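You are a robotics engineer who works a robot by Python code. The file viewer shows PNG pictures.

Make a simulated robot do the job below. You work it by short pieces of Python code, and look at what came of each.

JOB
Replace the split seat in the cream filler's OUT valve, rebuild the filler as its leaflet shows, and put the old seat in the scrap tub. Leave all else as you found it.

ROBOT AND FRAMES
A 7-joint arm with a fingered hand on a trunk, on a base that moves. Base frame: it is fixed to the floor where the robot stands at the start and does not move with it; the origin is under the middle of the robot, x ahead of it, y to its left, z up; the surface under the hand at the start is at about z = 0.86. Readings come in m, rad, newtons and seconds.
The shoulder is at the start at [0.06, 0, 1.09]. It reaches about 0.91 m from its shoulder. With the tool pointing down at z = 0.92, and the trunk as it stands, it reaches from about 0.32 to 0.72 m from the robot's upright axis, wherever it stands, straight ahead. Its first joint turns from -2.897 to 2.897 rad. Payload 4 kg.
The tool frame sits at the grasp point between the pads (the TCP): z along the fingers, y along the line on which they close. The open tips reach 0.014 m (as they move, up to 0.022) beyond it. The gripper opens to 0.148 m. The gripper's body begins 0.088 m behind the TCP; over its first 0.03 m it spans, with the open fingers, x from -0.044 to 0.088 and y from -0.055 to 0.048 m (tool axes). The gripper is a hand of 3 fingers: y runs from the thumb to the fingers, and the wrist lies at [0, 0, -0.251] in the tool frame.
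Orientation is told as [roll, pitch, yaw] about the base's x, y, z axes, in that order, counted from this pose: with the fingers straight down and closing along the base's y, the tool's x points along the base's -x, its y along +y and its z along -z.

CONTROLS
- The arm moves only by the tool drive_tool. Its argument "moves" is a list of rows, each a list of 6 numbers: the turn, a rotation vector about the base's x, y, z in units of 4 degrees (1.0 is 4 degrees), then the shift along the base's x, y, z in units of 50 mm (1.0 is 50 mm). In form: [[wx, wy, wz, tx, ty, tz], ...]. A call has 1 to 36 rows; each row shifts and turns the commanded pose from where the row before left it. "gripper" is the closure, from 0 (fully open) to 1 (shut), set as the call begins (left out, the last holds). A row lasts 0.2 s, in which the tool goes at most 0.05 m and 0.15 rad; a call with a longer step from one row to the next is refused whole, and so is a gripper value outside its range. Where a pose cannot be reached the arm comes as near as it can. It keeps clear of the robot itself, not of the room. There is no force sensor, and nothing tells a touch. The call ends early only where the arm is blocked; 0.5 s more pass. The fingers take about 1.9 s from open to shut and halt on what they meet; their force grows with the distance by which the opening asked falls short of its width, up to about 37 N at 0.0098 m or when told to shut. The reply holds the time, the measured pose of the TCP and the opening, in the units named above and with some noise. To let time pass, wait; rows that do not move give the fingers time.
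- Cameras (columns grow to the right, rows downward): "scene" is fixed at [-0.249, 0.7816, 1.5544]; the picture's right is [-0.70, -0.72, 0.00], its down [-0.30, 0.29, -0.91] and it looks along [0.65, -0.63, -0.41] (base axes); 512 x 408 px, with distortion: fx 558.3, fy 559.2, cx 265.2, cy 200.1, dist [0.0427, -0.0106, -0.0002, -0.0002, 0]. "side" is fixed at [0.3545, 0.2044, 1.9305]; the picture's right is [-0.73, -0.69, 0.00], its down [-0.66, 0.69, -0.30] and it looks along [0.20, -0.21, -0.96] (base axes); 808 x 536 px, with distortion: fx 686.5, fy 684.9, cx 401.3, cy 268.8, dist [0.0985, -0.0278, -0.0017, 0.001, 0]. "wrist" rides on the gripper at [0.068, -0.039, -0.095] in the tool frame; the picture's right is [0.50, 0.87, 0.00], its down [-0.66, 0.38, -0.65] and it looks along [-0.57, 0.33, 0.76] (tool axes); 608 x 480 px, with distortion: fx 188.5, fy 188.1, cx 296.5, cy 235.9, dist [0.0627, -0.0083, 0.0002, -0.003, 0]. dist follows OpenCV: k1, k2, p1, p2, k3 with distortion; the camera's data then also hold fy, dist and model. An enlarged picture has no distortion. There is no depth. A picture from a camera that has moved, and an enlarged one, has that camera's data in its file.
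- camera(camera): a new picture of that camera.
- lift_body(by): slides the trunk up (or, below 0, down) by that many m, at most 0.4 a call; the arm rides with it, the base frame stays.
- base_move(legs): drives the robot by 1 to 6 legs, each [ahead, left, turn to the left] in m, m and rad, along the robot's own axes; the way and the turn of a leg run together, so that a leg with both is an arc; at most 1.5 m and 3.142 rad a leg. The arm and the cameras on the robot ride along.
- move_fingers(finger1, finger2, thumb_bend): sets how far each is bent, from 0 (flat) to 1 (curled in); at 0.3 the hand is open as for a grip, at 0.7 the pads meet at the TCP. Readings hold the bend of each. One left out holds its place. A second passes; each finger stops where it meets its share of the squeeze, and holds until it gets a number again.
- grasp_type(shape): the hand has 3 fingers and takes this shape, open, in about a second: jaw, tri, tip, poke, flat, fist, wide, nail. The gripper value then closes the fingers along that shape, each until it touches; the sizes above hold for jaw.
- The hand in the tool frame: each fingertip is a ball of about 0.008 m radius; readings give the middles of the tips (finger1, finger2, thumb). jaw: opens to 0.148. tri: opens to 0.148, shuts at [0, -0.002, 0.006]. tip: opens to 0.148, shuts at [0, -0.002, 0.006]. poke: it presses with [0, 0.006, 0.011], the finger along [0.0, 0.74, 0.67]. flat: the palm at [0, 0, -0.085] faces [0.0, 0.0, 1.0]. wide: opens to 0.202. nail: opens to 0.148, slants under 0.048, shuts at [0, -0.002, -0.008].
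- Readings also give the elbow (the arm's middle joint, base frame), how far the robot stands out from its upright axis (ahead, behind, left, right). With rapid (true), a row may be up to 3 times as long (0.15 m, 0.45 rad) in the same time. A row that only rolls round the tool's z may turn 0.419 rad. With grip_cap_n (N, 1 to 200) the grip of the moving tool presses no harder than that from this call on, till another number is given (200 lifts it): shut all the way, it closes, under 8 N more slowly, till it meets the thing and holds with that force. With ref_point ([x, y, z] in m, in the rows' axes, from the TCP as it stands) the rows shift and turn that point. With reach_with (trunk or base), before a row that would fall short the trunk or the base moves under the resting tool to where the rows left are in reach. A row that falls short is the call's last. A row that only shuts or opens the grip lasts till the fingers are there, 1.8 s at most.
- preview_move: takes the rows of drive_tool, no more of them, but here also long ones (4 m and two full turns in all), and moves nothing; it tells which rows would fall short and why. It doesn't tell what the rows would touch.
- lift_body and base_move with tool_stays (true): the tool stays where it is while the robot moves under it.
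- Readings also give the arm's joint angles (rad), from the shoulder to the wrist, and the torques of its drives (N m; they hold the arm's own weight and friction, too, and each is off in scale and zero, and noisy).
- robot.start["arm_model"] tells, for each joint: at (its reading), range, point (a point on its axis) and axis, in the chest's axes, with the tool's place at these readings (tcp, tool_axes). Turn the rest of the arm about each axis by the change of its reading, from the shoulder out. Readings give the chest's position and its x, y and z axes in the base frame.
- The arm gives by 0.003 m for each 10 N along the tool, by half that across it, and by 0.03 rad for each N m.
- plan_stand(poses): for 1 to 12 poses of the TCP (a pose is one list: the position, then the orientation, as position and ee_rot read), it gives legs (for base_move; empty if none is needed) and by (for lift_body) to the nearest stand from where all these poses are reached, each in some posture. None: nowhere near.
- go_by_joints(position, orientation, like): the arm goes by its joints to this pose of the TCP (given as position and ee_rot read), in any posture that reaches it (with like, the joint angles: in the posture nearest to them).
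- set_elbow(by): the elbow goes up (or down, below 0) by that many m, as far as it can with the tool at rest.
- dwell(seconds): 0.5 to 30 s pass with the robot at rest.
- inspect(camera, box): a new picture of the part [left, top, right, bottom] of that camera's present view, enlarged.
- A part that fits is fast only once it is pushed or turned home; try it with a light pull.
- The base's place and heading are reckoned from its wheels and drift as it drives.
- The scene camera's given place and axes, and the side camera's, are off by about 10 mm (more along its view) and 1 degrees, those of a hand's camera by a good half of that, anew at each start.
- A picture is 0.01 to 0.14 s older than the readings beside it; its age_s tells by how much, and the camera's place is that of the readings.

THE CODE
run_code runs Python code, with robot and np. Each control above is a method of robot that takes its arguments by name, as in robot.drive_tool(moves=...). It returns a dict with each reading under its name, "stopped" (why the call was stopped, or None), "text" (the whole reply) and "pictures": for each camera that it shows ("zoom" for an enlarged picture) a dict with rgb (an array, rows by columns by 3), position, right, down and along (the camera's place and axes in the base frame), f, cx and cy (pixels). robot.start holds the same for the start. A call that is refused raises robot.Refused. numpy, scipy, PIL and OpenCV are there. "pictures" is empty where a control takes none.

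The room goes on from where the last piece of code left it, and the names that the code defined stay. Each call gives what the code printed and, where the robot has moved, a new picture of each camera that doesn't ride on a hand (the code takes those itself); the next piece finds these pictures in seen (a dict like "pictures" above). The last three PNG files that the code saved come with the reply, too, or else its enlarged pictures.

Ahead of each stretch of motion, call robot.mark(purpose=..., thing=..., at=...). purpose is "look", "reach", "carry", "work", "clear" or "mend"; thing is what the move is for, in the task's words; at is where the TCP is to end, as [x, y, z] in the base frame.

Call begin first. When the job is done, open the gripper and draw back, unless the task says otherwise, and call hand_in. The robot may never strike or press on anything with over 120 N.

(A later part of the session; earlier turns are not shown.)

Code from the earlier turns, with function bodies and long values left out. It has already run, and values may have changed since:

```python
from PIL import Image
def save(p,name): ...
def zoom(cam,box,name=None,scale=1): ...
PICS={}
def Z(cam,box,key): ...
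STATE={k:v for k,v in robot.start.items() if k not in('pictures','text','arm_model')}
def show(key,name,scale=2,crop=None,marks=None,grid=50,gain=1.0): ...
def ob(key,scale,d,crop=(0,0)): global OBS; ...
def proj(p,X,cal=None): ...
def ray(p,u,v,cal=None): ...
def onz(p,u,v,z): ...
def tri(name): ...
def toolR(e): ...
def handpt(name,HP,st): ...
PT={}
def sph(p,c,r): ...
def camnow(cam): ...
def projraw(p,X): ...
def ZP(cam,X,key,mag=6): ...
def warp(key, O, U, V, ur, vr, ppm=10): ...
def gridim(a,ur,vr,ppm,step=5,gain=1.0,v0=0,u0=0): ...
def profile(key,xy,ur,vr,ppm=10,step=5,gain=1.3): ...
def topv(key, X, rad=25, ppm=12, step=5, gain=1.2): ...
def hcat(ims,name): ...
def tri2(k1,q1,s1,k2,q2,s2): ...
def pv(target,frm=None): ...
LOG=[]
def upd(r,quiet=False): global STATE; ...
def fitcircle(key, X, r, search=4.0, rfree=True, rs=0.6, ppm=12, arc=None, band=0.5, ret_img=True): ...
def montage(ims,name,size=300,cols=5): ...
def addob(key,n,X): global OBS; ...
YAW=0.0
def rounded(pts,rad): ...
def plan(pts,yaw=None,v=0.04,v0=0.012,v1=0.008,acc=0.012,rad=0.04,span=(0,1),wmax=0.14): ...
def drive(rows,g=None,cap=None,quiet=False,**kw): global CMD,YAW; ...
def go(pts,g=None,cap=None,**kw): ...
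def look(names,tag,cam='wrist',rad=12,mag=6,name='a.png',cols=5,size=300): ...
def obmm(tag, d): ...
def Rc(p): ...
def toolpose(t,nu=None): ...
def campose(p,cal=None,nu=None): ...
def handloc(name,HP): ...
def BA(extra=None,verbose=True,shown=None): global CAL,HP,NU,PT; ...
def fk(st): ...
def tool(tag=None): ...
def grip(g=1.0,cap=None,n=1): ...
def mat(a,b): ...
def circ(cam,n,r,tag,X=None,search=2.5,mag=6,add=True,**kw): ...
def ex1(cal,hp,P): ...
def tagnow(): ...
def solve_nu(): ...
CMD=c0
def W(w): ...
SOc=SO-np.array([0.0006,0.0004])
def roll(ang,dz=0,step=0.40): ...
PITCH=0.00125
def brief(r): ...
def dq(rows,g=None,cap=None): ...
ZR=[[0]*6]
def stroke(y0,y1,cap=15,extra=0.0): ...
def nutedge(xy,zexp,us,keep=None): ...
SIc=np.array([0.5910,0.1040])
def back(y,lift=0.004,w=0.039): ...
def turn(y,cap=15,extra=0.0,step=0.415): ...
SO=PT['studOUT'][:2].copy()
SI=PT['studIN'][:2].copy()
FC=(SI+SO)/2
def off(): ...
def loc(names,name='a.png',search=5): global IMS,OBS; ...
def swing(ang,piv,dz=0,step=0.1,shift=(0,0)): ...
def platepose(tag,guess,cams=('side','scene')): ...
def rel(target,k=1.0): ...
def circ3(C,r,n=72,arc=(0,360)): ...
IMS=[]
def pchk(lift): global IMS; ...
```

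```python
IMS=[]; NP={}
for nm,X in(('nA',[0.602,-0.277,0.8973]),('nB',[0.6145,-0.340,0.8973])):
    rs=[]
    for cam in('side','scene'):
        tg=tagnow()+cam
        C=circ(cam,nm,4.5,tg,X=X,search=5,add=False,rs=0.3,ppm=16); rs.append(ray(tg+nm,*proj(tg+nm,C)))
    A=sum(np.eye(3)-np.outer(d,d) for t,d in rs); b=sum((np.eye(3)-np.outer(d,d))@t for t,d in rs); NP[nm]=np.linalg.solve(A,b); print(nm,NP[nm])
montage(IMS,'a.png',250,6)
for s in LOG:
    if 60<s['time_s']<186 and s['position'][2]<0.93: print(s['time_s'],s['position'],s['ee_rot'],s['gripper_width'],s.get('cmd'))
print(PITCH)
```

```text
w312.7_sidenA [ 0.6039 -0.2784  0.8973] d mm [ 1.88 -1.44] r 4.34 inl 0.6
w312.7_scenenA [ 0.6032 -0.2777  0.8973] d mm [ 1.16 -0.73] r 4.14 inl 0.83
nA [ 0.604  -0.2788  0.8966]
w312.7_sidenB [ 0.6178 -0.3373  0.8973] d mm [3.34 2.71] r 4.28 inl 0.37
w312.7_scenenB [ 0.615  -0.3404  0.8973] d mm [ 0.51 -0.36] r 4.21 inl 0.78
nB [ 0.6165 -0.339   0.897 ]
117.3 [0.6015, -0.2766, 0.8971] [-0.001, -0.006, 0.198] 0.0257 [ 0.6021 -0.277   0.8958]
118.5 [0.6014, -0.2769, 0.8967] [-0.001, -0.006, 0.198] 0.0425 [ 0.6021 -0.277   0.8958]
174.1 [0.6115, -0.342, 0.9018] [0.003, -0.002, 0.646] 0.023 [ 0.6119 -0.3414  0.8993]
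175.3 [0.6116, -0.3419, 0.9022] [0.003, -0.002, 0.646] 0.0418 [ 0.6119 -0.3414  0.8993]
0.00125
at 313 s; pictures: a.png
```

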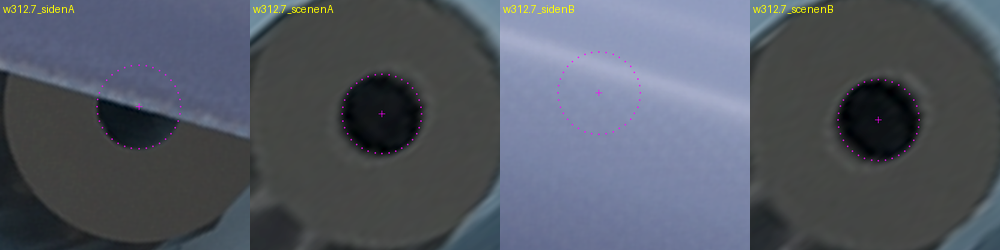

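```python
robot.mark(purpose='clear',thing='top plate',at=[0.579,-0.03,1.06])
NA=np.array([0.6035,-0.278,0.897])
r=drive(ZR*3+plan([CMD+[0,0,0.06]],v=0.025,v0=0.006,v1=0.025),g=W(0.088))
robot.mark(purpose='reach',thing='nut',at=[0.6035,-0.278,0.899])
rows=plan([[0.58,-0.05,1.068],[0.602,-0.2785,1.06],[0.602,-0.2785,0.925]],yaw=1.4,v=0.04,v0=0.02,v1=0.006,rad=0.04)
t=robot.preview_move(moves=rows)['text']; print(t)
if 'every row is in reach' in t:
    r=drive(rows[:3]+rows[3:4]); r=drive(rows[4:],g=W(0.042)) if False else r
```

```text
t 314.4 pos [0.5775, -0.0327, 1.05] rot [0.0, -0.004, 1.548] w 0.0891 stopped None
  tips [[0.0444, 0.0264, 0.0056], [-0.0452, 0.0261, 0.0063], [0.0003, -0.0529, 0.0054]] bend [0.46, 0.46, 0.46]
  q [0.63, 0.74, 1.545, 1.815, -0.754, 1.37, -2.032] tq [-0.3, -9.88, 5.15, -4.15, -0.1, 0.02, -0.08] chest [0.1402, -0.1998, 1.0895]
  cmd [ 0.5779 -0.0312  1.0473] 1.551 err mm [-0.4 -1.5  2.7]
every row is in reach
fingertips at the last pose, as now bent (base frame): [[0.569, -0.317, 0.921], [0.584, -0.229, 0.921], [0.654, -0.287, 0.921]]
t 315.7 pos [0.5901, -0.1528, 1.0684] rot [-0.004, -0.005, 1.502] w 0.0885 stopped None
  tips [[0.0444, 0.0264, 0.0056], [-0.0452, 0.0261, 0.0063], [-0.0003, -0.0519, 0.0052]] bend [0.46, 0.46, 0.46]
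  q [1.014, 0.778, 1.693, 1.862, -0.778, 1.442, -2.224] tq [0.26, -9.73, 5.45, -3.96, -0.07, -0.03, -0.06] chest [0.1403, -0.1996, 1.0895]
  cmd [ 0.5899 -0.1531  1.0644] 1.503 err mm [0.2 0.3 4. ]
at 316 s; pictures: scene, side
```

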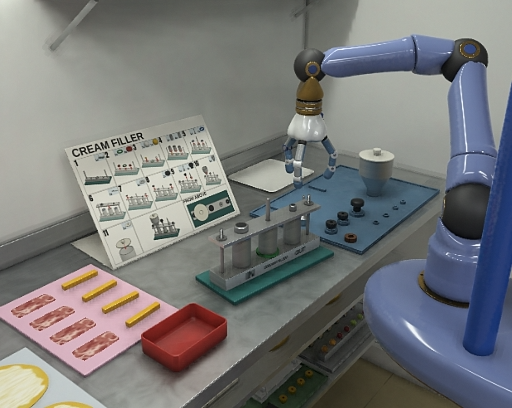

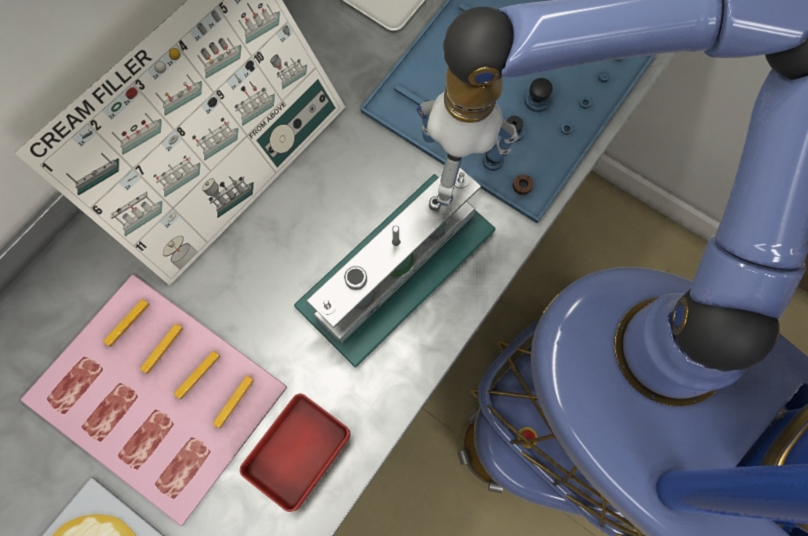

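```python
r=drive(rows[4:],g=W(0.044))
R,x=tool()
IMS=[]
C=circ('wrist','nA',4.25,tagnow()+'w',X=NA,search=4,add=False,rs=0.3,ppm=16)
print('nut - tool mm',np.round((C-x)*1000,2))
ZP('wrist',NA,'b2',3); hcat([IMS[0][1].resize((400,400)),Image.fromarray(PICS['b2']['rgb'])],'a.png')
```

```text
t 317.8 pos [0.6005, -0.2786, 0.9265] rot [0.002, 0.0, 1.4] w 0.0438 stopped None
  tips [[0.0248, 0.0139, 0.0059], [-0.0262, 0.0151, 0.0059], [0.0003, -0.0296, 0.006]] bend [0.59, 0.58, 0.58]
  q [1.182, 0.99, 1.428, 2.002, -1.072, 1.227, -2.283] tq [0.51, -12.71, 6.83, -1.99, -0.09, -0.15, -0.09] chest [0.1402, -0.1999, 1.0896]
  cmd [ 0.602  -0.2785  0.925 ] 1.4 err mm [-1.5 -0.1  1.5]
  tool(cam) [ 0.602  -0.279   0.9276] rpy [0.0023 0.002  1.4022] -cmd mm [ 0.  -0.5  2.6] tips mid [-0.4 -0.2  5.9] radii [28.4 30.2 29.6]
w317.8_wnA [ 0.6026 -0.2801  0.897 ] d mm [-0.85 -2.12] r 4.34 inl 1.0
nut - tool mm [  0.63  -1.15 -30.56]
at 318 s; pictures: scene, side, a.png
```

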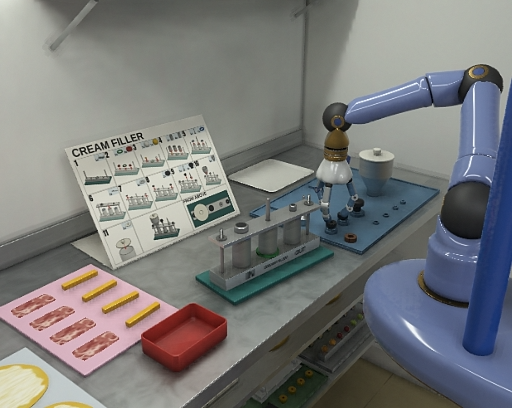

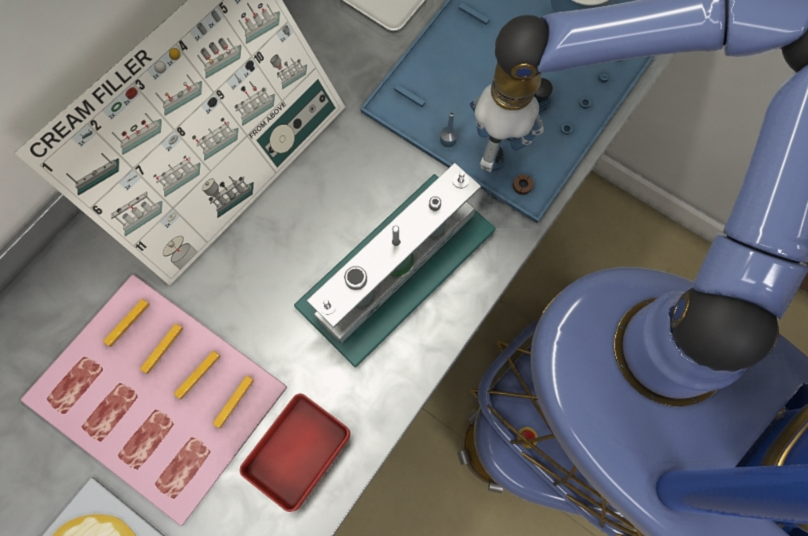

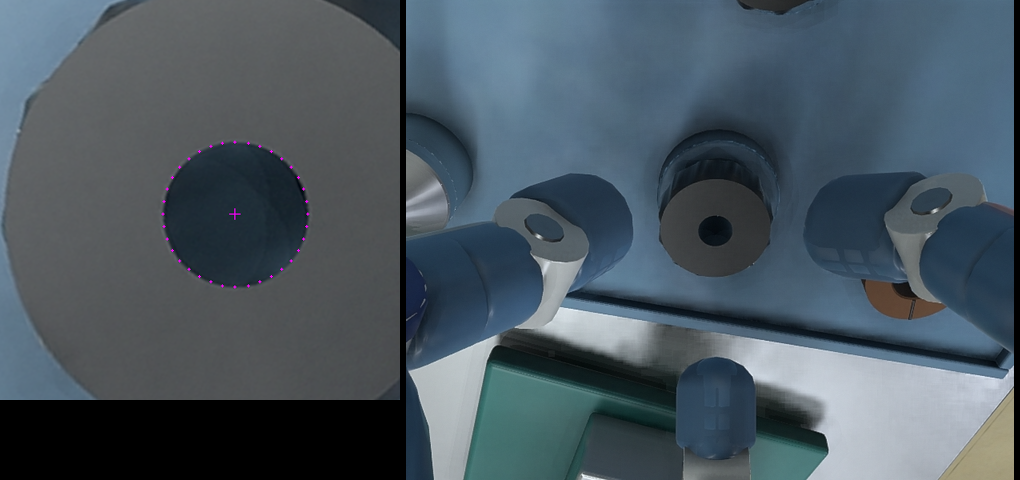

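```python
c=CMD+[0.0008,-0.0006,0]; c[2]=0.8962
r=go([[c[0],c[1],0.918],c],v=0.012,v0=0.006,v1=0.003,acc=0.004,rad=0.003)
r=grip(1.0,15,n=2)
def nutinhand(dz=-0.002,name='a.png'):
    global IMS
    R,x=tool(); IMS=[]; tg=tagnow()+'w'
    X=x+[0,0,dz]
    C=circ('wrist','nh',4.3,tg,X=X,search=4,add=False,rs=0.4,ppm=16,mag=4)
    C2=circ('wrist','no',14.0,tg,X=X,search=4,add=False,rs=1.2,ppm=12,mag=4)
    print('nut hole - tool mm',np.round((C-x)*1000,2),np.round((C2-x)*1000,2))
    hcat([IMS[0][1].resize((400,400)),IMS[1][1].resize((400,400)),Image.fromarray(PICS[tg+'nh']['rgb'])],name)
    return C-x
d=nutinhand()
```

```text
t 319.0 pos [0.6034, -0.2772, 0.8991] rot [0.002, -0.001, 1.4] w 0.0438 stopped None
  tips [[0.0248, 0.0139, 0.0059], [-0.0262, 0.0151, 0.0059], [0.0003, -0.0296, 0.006]] bend [0.59, 0.58, 0.58]
  q [1.155, 1.033, 1.372, 2.016, -1.136, 1.189, -2.253] tq [0.25, -12.88, 6.46, -1.72, -0.1, -0.13, -0.05] chest [0.1403, -0.1999, 1.0891]
  cmd [ 0.6028 -0.2791  0.8962] 1.4 err mm [0.6 1.9 2.9]
t 320.5 pos [0.6034, -0.2772, 0.8988] rot [0.002, 0.0, 1.4] w 0.0246 stopped None
  tips [[0.0187, 0.0107, 0.0055], [-0.0161, 0.009, 0.0049], [0.0003, -0.017, 0.0052]] bend [0.63, 0.65, 0.63]
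  q [1.155, 1.033, 1.372, 2.016, -1.136, 1.189, -2.253] tq [-0.08, -12.8, 6.54, -1.89, -0.08, -0.05, -0.05] chest [0.1403, -0.1999, 1.0891]
  cmd [ 0.6028 -0.2791  0.8962] 1.4 err mm [0.6 1.9 2.6]
  tool(cam) [ 0.6047 -0.2783  0.8988] rpy [0.0024 0.0018 1.3995] -cmd mm [1.9 0.8 2.6] tips mid [1.  0.9 5.2] radii [21.5 18.4 17. ]
w320.5_wnh [ 0.6028 -0.2792  0.8968] d mm [-1.86 -0.91] r 4.37 inl 1.0
w320.5_wno [ 0.603  -0.2792  0.8968] d mm [-1.72 -0.88] r 14.05 inl 0.62
nut hole - tool mm [-1.86 -0.91 -2.  ] [-1.72 -0.88 -2.  ]
at 321 s; pictures: scene, side, a.png
```

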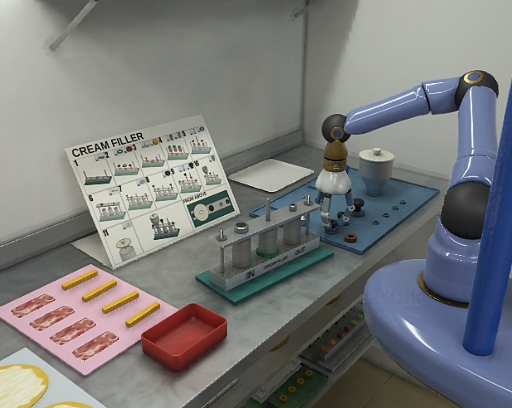

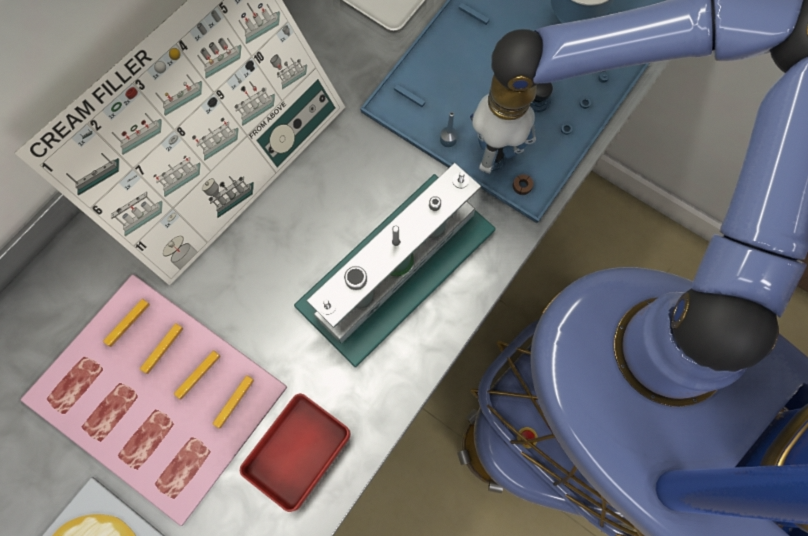

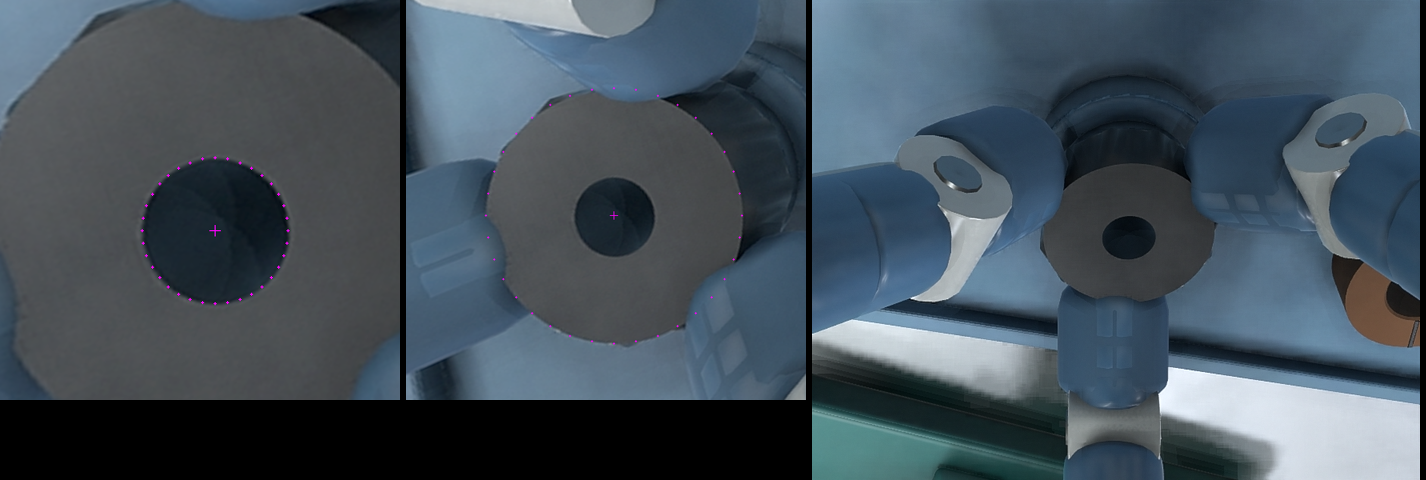

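```python
robot.mark(purpose='carry',thing='nut',at=[0.587,-0.165,1.016])
tx=SO[:2]-d[:2]-[0.0012,0.0005]
r=go([[CMD[0],CMD[1],1.055],[tx[0],tx[1],1.055],[tx[0],tx[1],1.036]],yaw=1.5,v=0.035,v0=0.008,v1=0.004,rad=0.03)
x=loc(['spig','col','studIN'],name='c.png')
d=nutinhand()
x=toolpose(STATE['time_s'])[1]
print('nut vs stud mm',np.round((x[:2]+d[:2]-SO[:2])*1000,2),'gap',round((x[2]-0.0185-1.0139)*1000,1))
ZP('scene',[*SO[:2],1.015],'s1',6); ZP('wrist',[*SO[:2],1.015],'w1',4)
hcat([profile('s1',SO[:2],(-25,25),(985,1045),10),profile('w1',SO[:2],(-25,25),(975,1035),10)],'b.png')
```

```text
t 323.0 pos [0.5887, -0.1643, 1.0375] rot [0.001, 0.001, 1.497] w 0.0251 stopped None
  tips [[0.0176, 0.0096, 0.0052], [-0.015, 0.009, 0.0053], [0.0003, -0.017, 0.0052]] bend [0.63, 0.65, 0.63]
  q [1.03, 0.803, 1.646, 1.927, -0.819, 1.381, -2.218] tq [0.44, -9.73, 6.32, -3.35, -0.12, -0.13, -0.09] chest [0.1403, -0.1998, 1.0898]
  cmd [ 0.5877 -0.1649  1.036 ] 1.5 err mm [1.  0.6 1.5]
   spig d mm [-1.59  0.11] r 4.91 inl 1.0
   col d mm [-1.3 -0.8] r 11.82 inl 0.87
   studIN d mm [-1.66 -2.25] r 2.94 inl 0.87
  TRUE [ 0.5898 -0.1641  1.0397] rpy [0.0004 0.0023 1.4983] -cmd mm [2.06 0.8  3.71] nu [ 1.2 -0.  -0.3  1.7 -0.6  0.5] res [-0.3 -0.4  1.3 -0.3 -1.1  0.7]
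  tool(cam) [ 0.5898 -0.1641  1.0397] rpy [0.0004 0.0023 1.4983] -cmd mm [2.1 0.8 3.7] tips mid [1.  0.5 5.2] radii [20.  17.5 17. ]
w323_wnh [ 0.5883 -0.1655  1.0377] d mm [-1.54 -1.43] r 4.39 inl 1.0
w323_wno [ 0.5885 -0.1654  1.0377] d mm [-1.35 -1.32] r 14.19 inl 0.6
nut hole - tool mm [-1.54 -1.43 -2.  ] [-1.35 -1.32 -2.  ]
nut vs stud mm [ 1.18 -0.22] gap 7.3
at 323 s; pictures: scene, side, c.png, a.png, b.png
```

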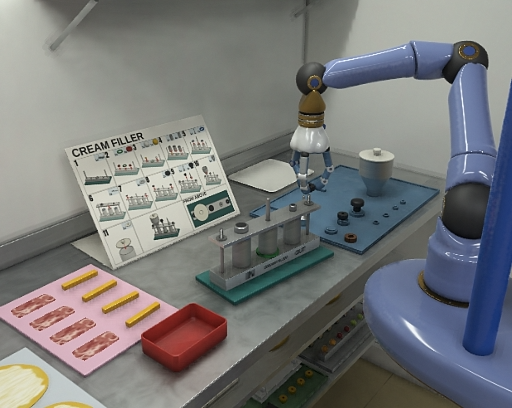

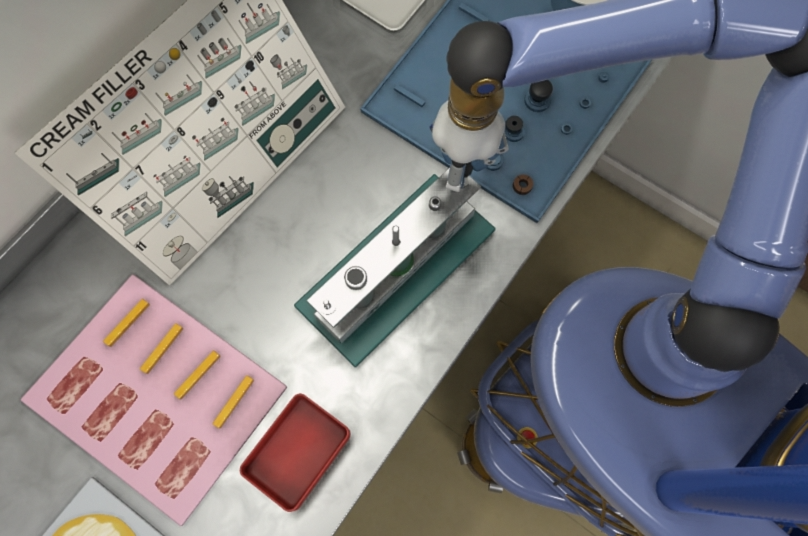

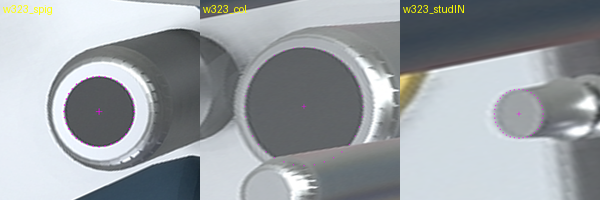

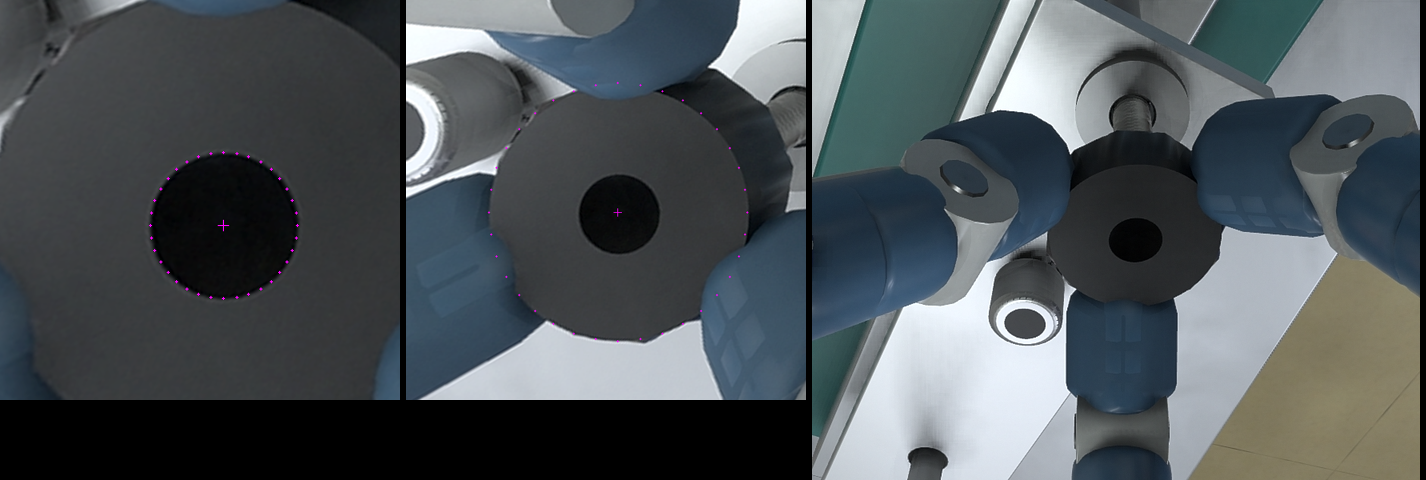

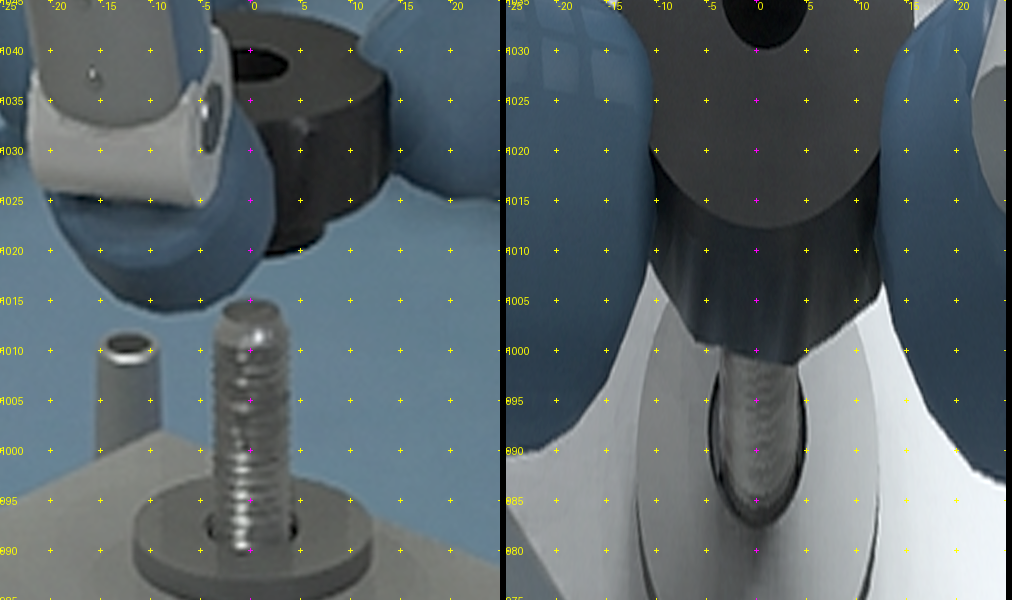

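```python
r=go([CMD+[-0.0011,0.0003,-0.006]],v=0.003,v0=0.002,v1=0.002,acc=0.001)
def nutchk(S,names,dz=-0.0015):
    x=loc(names,name=None); d=nutinhand(dz); x=toolpose(STATE['time_s'])[1]
    print('nut vs stud mm',np.round((x[:2]+d[:2]-S[:2])*1000,2),'gap',round((x[2]+dz-0.0165-1.0139)*1000,1))
    ZP('scene',[*S[:2],1.015],'s1',6); ZP('wrist',[*S[:2],1.015],'w1',4)
    hcat([profile('s1',S[:2],(-25,25),(985,1045),10),profile('w1',S[:2],(-25,25),(975,1045),8.5)],'b.png')
    return x,d
x,d=nutchk(SO,['spig','col','studIN'])
```

```text
t 323.8 pos [0.5875, -0.1633, 1.0325] rot [0.001, 0.001, 1.497] w 0.0251 stopped None
  tips [[0.0176, 0.0096, 0.0052], [-0.015, 0.009, 0.0053], [0.0003, -0.017, 0.0052]] bend [0.63, 0.65, 0.63]
  q [1.03, 0.806, 1.639, 1.941, -0.826, 1.367, -2.213] tq [-0.15, -9.9, 5.72, -3.42, -0.08, -0.11, -0.03] chest [0.1404, -0.1997, 1.0898]
  cmd [ 0.5866 -0.1646  1.03  ] 1.5 err mm [0.9 1.3 2.5]
   spig d mm [-0.96  0.7 ] r 4.94 inl 1.0
   col d mm [ 0.03 -0.24] r 11.8 inl 0.82
   studIN d mm [-0.11 -1.81] r 2.94 inl 0.86
  TRUE [ 0.5887 -0.1645  1.0343] rpy [0.0029 0.0034 1.4995] -cmd mm [2.03 0.07 4.29] nu [ 1.8 -0.1  2.   0.9 -0.9  0.2] res [-1.  -0.9  1.8 -0.1 -0.3  1.1]
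  tool(cam) [ 0.5887 -0.1645  1.0343] rpy [0.0029 0.0034 1.4995] -cmd mm [2.  0.1 4.3] tips mid [1.  0.5 5.2] radii [20.  17.5 17. ]
w323.8_wnh [ 0.5872 -0.1663  1.0328] d mm [-1.46 -1.75] r 4.37 inl 1.0
w323.8_wno [ 0.5874 -0.1662  1.0328] d mm [-1.29 -1.67] r 14.09 inl 0.57
nut hole - tool mm [-1.46 -1.75 -1.5 ] [-1.29 -1.67 -1.5 ]
nut vs stud mm [ 0.13 -0.97] gap 2.4
at 324 s; pictures: scene, side, a.png, b.png
```

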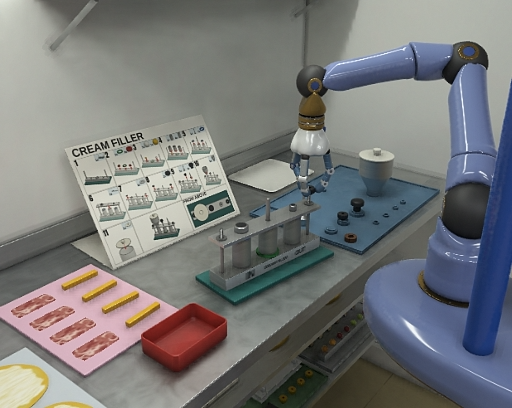

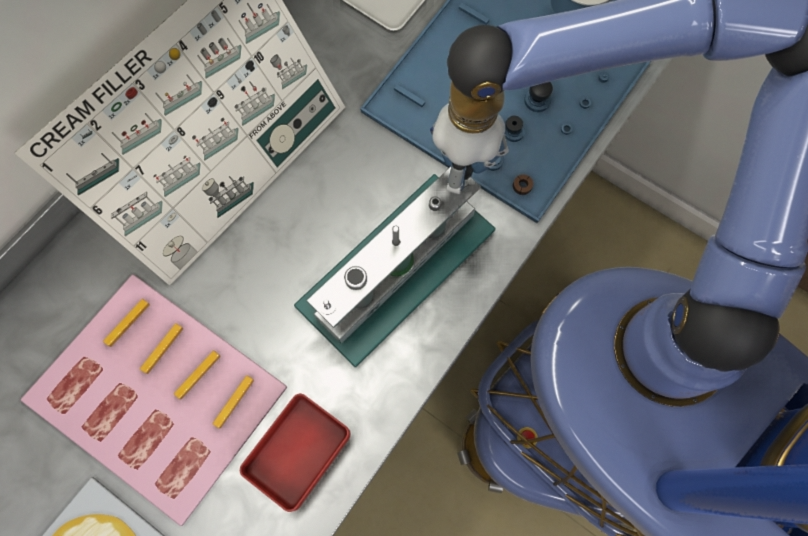

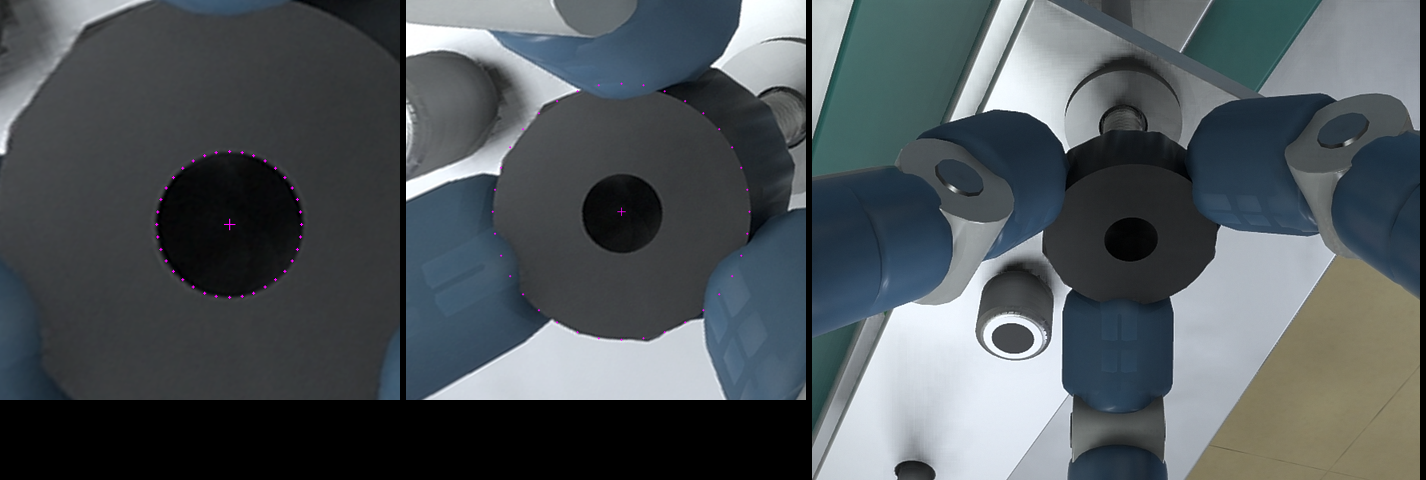

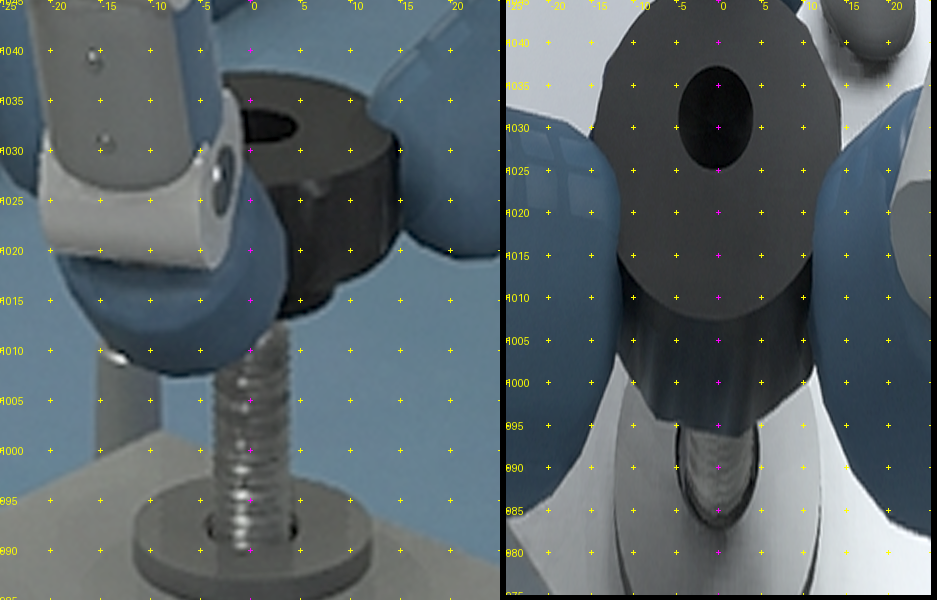

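```python
r=go([CMD+[0,0.0004,-0.002],CMD+[0,0.0004,-0.020]],v=0.003,v0=0.002,v1=0.002,acc=0.001,rad=0.001)
x,d=nutchk(SO,['spig','col','studIN'])
print('edge',nutedge(SO[:2],1019,(2,9)))
print(ZR)
```

```text
t 325.6 pos [0.5871, -0.1643, 1.0135] rot [0.001, 0.001, 1.497] w 0.0254 stopped None
  tips [[0.0176, 0.0096, 0.0052], [-0.015, 0.009, 0.0053], [0.0003, -0.017, 0.0052]] bend [0.63, 0.65, 0.63]
  q [1.016, 0.82, 1.6, 1.972, -0.855, 1.325, -2.194] tq [-0.45, -9.47, 5.21, -2.52, -0.01, -0.26, -0.02] chest [0.1405, -0.2009, 1.0903]
  cmd [ 0.5866 -0.1642  1.01  ] 1.5 err mm [ 0.5 -0.1  3.5]
   spig d mm [-0.42 -0.35] r 4.93 inl 1.0
   col d mm [ 0.19 -1.32] r 11.81 inl 0.84
   studIN d mm [-0.2  -3.15] r 2.82 inl 0.56
  TRUE [ 0.589  -0.1642  1.0151] rpy [0.0001 0.003  1.4996] -cmd mm [ 2.31 -0.01  5.1 ] nu [ 1.3  0.1  0.5  0.5 -0.2  0.5] res [-0.6 -0.3  2.  -0.4 -1.   0.8]
  tool(cam) [ 0.589  -0.1642  1.0151] rpy [0.0001 0.003  1.4996] -cmd mm [ 2.3 -0.   5.1] tips mid [1.  0.5 5.2] radii [20.  17.5 17. ]
w325.6_wnh [ 0.5874 -0.1657  1.0136] d mm [-1.55 -1.52] r 4.34 inl 1.0
w325.6_wno [ 0.5874 -0.1657  1.0136] d mm [-1.54 -1.52] r 13.99 inl 0.6
nut hole - tool mm [-1.55 -1.52 -1.5 ] [-1.54 -1.52 -1.5 ]
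nut vs stud mm [ 0.32 -0.42] gap -16.8
edge 1019.4528055642633
[[0, 0, 0, 0, 0, 0]]
at 326 s; pictures: scene, side, a.png, b.png
```

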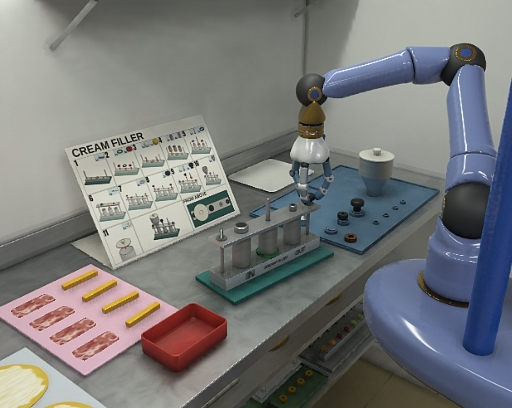

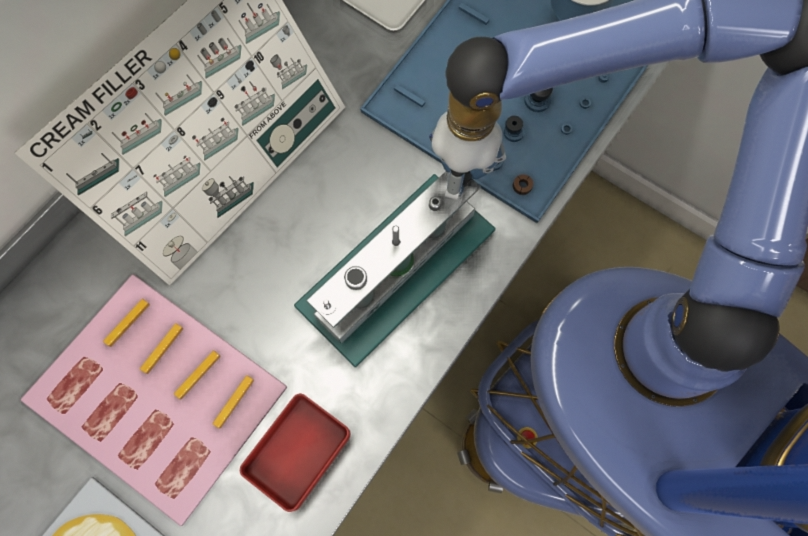

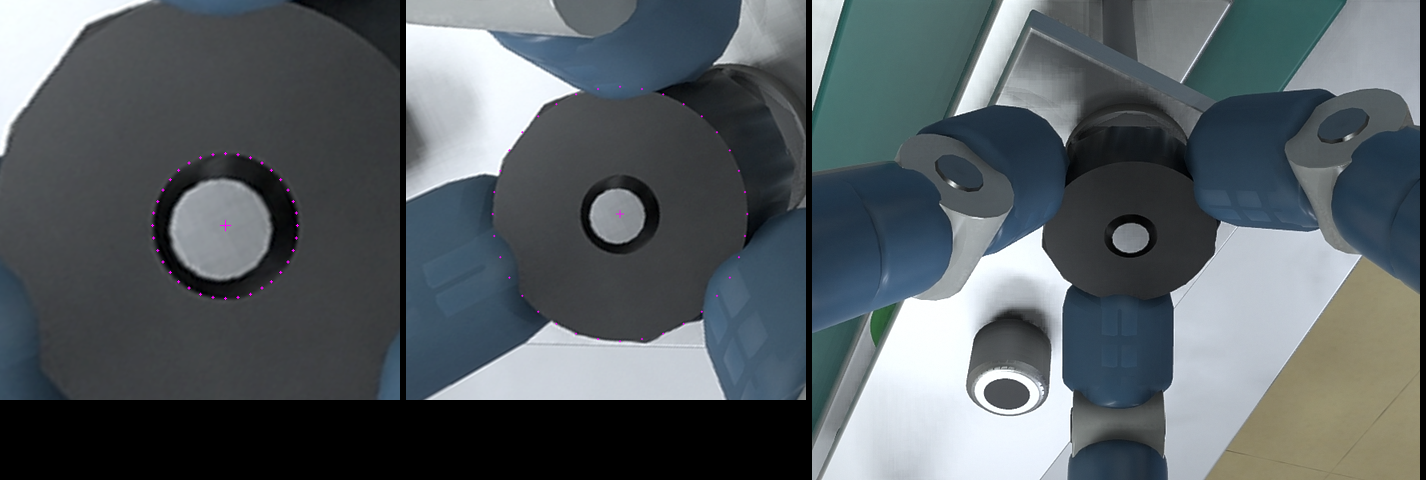

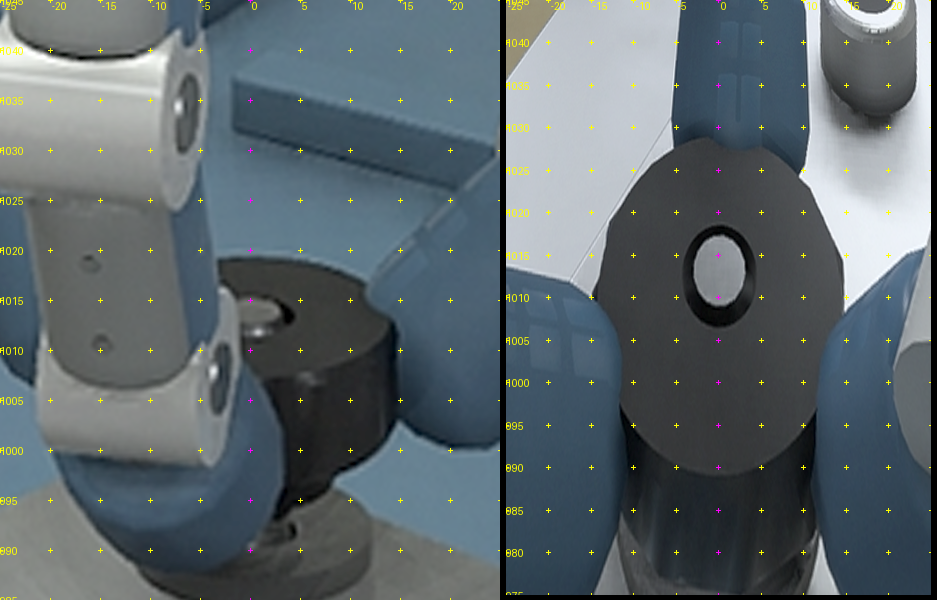

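```python
for s in LOG:
    if 62<s['time_s']<172: print(s['time_s'],s['position'],round(s['yaw'],2) if 'yaw' in s else None,s['gripper_width'],s['joint angles'],s['joint torques'][6])
print(SOc,SIc)
```

```text
62.7 [0.5848, -0.1659, 1.0085] -4.22 0.0405 [0.075, 0.194, 0.187, 1.984, -0.042, 0.967, 2.78] 0.0
67.1 [0.586, -0.1647, 1.0108] 1.54 0.0252 [0.838, 0.356, 1.105, 1.984, -0.377, 1.023, -2.67] -0.02
71.6 [0.5861, -0.1651, 1.0107] -4.22 0.0405 [0.072, 0.195, 0.182, 1.977, -0.038, 0.974, 2.779] -0.09
76.1 [0.5873, -0.1665, 1.0106] 1.54 0.0239 [0.819, 0.347, 1.077, 1.977, -0.358, 1.026, -2.691] -0.08
80.6 [0.5863, -0.165, 1.0117] -4.22 0.0388 [0.065, 0.19, 0.173, 1.977, -0.035, 0.976, 2.779] -0.1
85.3 [0.5855, -0.1658, 1.0129] 1.54 0.0242 [0.792, 0.323, 1.04, 1.979, -0.332, 1.023, -2.712] -0.04
89.8 [0.5859, -0.1657, 1.014] -4.22 0.0389 [0.061, 0.188, 0.168, 1.976, -0.031, 0.981, 2.77] -0.11
94.3 [0.5856, -0.1658, 1.0134] 1.54 0.0245 [0.78, 0.316, 1.023, 1.976, -0.318, 1.023, -2.721] -0.03
98.8 [0.5857, -0.1658, 1.0134] -4.22 0.0401 [0.042, 0.188, 0.148, 1.974, -0.03, 0.986, 2.777] -0.1
103.3 [0.5861, -0.166, 1.0145] 1.54 0.023 [0.77, 0.307, 1.005, 1.974, -0.305, 1.025, -2.742] -0.08
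107.8 [0.5869, -0.1654, 1.0152] -4.22 0.0407 [0.051, 0.187, 0.159, 1.97, -0.033, 0.99, 2.773] -0.08
112.5 [0.5849, -0.1669, 1.0168] 1.54 0.0252 [0.768, 0.293, 0.993, 1.974, -0.283, 1.019, -2.758] 0.0
114.2 [0.5859, -0.1663, 1.0466] 1.54 0.0257 [0.799, 0.244, 1.016, 1.922, -0.229, 1.098, -2.803] -0.06
117.3 [0.6015, -0.2766, 0.8971] 0.2 0.0257 [0.646, 0.504, 0.552, 2.025, -0.398, 0.714, -1.614] -0.14
118.5 [0.6014, -0.2769, 0.8967] 0.2 0.0425 [0.646, 0.504, 0.552, 2.025, -0.398, 0.714, -1.614] -0.07
123.2 [0.5901, 0.1064, 1.0354] -2.3 0.0425 [-0.271, 0.517, 0.571, 1.494, -0.29, 1.218, 1.614] -0.11
124.8 [0.5892, 0.1039, 1.0196] -2.9 0.0385 [-0.361, 0.503, 0.426, 1.532, -0.216, 1.154, 2.162] -0.02
126.2 [0.591, 0.105, 1.0115] -3.45 0.0385 [-0.422, 0.501, 0.339, 1.543, -0.175, 1.127, 2.677] -0.07
128.0 [0.5915, 0.105, 1.0097] -3.45 0.0226 [-0.422, 0.501, 0.339, 1.545, -0.175, 1.127, 2.676] -0.13
131.7 [0.5904, 0.1051, 1.011] 1.45 0.0232 [0.122, 0.911, 1.351, 1.546, -0.892, 1.414, -1.73] -0.12
136.5 [0.5905, 0.1046, 1.0134] -3.45 0.0399 [-0.422, 0.499, 0.339, 1.541, -0.176, 1.133, 2.676] -0.08
141.2 [0.5901, 0.1051, 1.0144] 2.6 0.025 [0.143, 1.058, 1.525, 1.538, -1.052, 1.55, -2.793] -0.07
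146.3 [0.5905, 0.105, 1.0146] -3.45 0.0383 [-0.442, 0.496, 0.312, 1.539, -0.162, 1.134, 2.672] -0.12
150.6 [0.5906, 0.1036, 1.016] 2.6 0.0252 [0.141, 1.056, 1.529, 1.536, -1.052, 1.553, -2.801] -0.09
155.6 [0.5906, 0.1037, 1.0154] -3.45 0.0401 [-0.415, 0.499, 0.353, 1.536, -0.183, 1.143, 2.69] -0.1
160.3 [0.5898, 0.1059, 1.0166] 2.6 0.0236 [0.143, 1.058, 1.534, 1.534, -1.052, 1.557, -2.796] -0.03
165.0 [0.5903, 0.1036, 1.0171] -3.45 0.0395 [-0.41, 0.501, 0.358, 1.532, -0.187, 1.147, 2.688] -0.1
168.9 [0.5899, 0.1031, 1.0183] 1.05 0.0221 [0.108, 0.86, 1.302, 1.536, -0.838, 1.389, -1.367] -0.06
170.1 [0.5894, 0.1043, 1.0472] 1.05 0.0227 [0.106, 0.824, 1.323, 1.484, -0.798, 1.449, -1.391] -0.04
[ 0.5863 -0.1652] [0.591 0.104]
at 326 s; pictures: none, as the robot has not moved
```

```python
robot.mark(purpose='work',thing='nut',at=[0.587,-0.165,1.009])
sh=np.array([0.5856,-0.1653])-CMD[:2]
first=[[0,0,float(np.degrees(-0.12)/4),float(sh[0]/0.05),float(sh[1]/0.05),0]]
d_=-4.22-(YAW-0.12)
r=dq(first+roll(d_,dz=d_/(2*np.pi)*PITCH,step=0.415))
K=[]; print('edge',nutedge(SO[:2],1018,(-8,8),K)); tool()
ZP('wrist',[*SO[:2],1.012],'w1',4)
hcat(K+[Image.fromarray(PICS['w1']['rgb'])],'a.png')
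```

```text
t 329.3 w 0.0247 yaw -4.22 err [1.1 1.2 2.6] q7 2.857 tq [1.17, -8.82, -0.13, -3.42, -0.49, 0.26, 0.02] 
edge 1018.2250965155963
  tool(cam) [ 0.587  -0.1642  1.013 ] rpy [-0.0029 -0.0026  2.0622] -cmd mm [1.4 1.1 4.1] tips mid [1.  0.1 5. ] radii [20.  17.6 19.4]
at 329 s; pictures: scene, side, a.png
```

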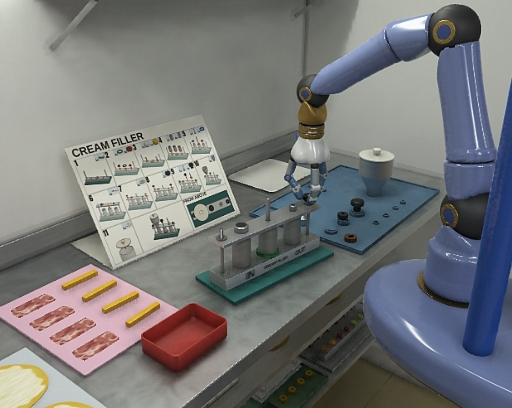

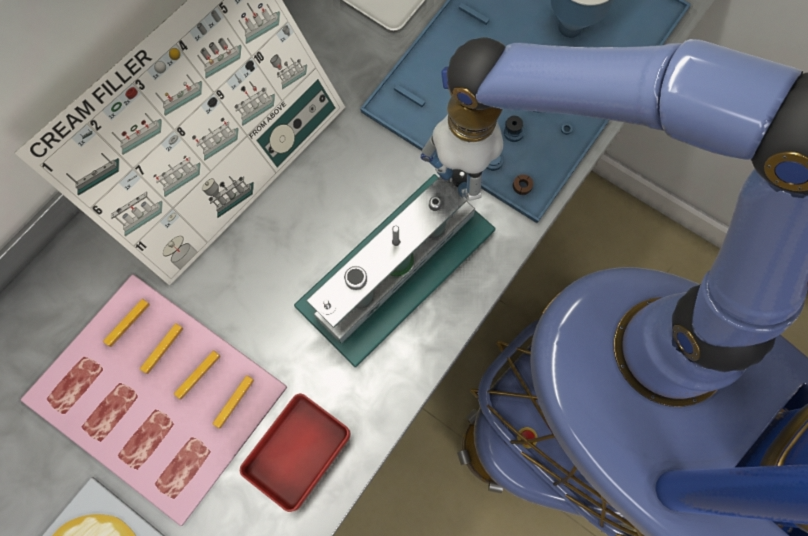

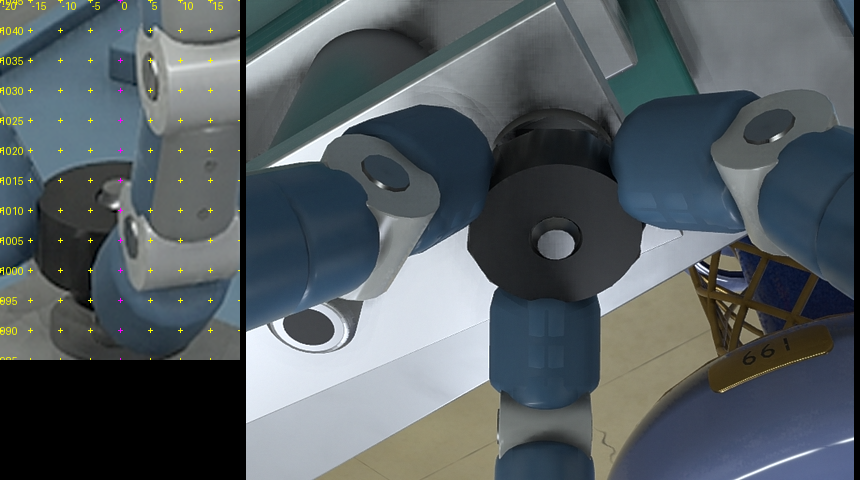

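```python
K=[]; E=1018.2
for i in range(3):
    back(1.54,lift=0,w=0.039)
    turn(-4.22,cap=15)
    E=nutedge(SO[:2],round(E-1.15),(-10,-2),K); print('edge',round(E,2),'tips',np.round(np.hypot(*np.array(STATE['fingertips'])[:,:2].T)*1000,1),CMD)
tool()
ZP('wrist',[*SO[:2],1.012],'w1',4)
hcat(K+[Image.fromarray(PICS['w1']['rgb'])],'a.png')
```

```text
t 333.8 w 0.0389 yaw 1.54 err [0.4 1.1 2.5] q7 -2.229 tq [-0.18, -10.29, 5.96, -3.83, -0.02, 0.02, -0.02] 
   t 338.2 w 0.0247 yaw -4.22 err [-0.7  1.5  1.7] q7 2.854 tq [-1.11, -10.68, 1.57, -5.89, 0.33, -0.91, -0.06] 
edge 1017.11 tips [19.8 18.6 19.9] [ 0.5856 -0.1653  1.0077]
   t 342.6 w 0.039 yaw 1.54 err [-0.1  1.5  3.8] q7 -2.238 tq [-0.45, -10.13, 5.66, -3.65, -0.13, -0.07, -0.02] 
   t 346.7 w 0.0236 yaw -4.22 err [-2.4  0.3  2.3] q7 2.864 tq [-0.86, -9.99, 1.41, -6.48, 0.19, -0.83, -0.04] 
edge 1015.98 tips [19.8 18.9 19.4] [ 0.5856 -0.1653  1.0066]
   t 351.2 w 0.0385 yaw 1.54 err [-0.7  0.5  2.8] q7 -2.248 tq [0.15, -10.67, 6.21, -3.37, -0.01, -0.11, -0.07] 
   t 355.3 w 0.0249 yaw -4.22 err [ 0.6 -0.6  1.6] q7 2.861 tq [-0.51, -10.98, 1.99, -5.8, 0.6, -0.39, -0.05] 
edge 1014.89 tips [20.4 19.7 19. ] [ 0.5856 -0.1653  1.0054]
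  tool(cam) [ 0.5861 -0.1645  1.0085] rpy [0.0031 0.0009 2.0529] -cmd mm [0.5 0.8 3. ] tips mid [0.4 0.6 5.5] radii [20.4 19.7 19. ]
at 355 s; pictures: scene, side, a.png
```

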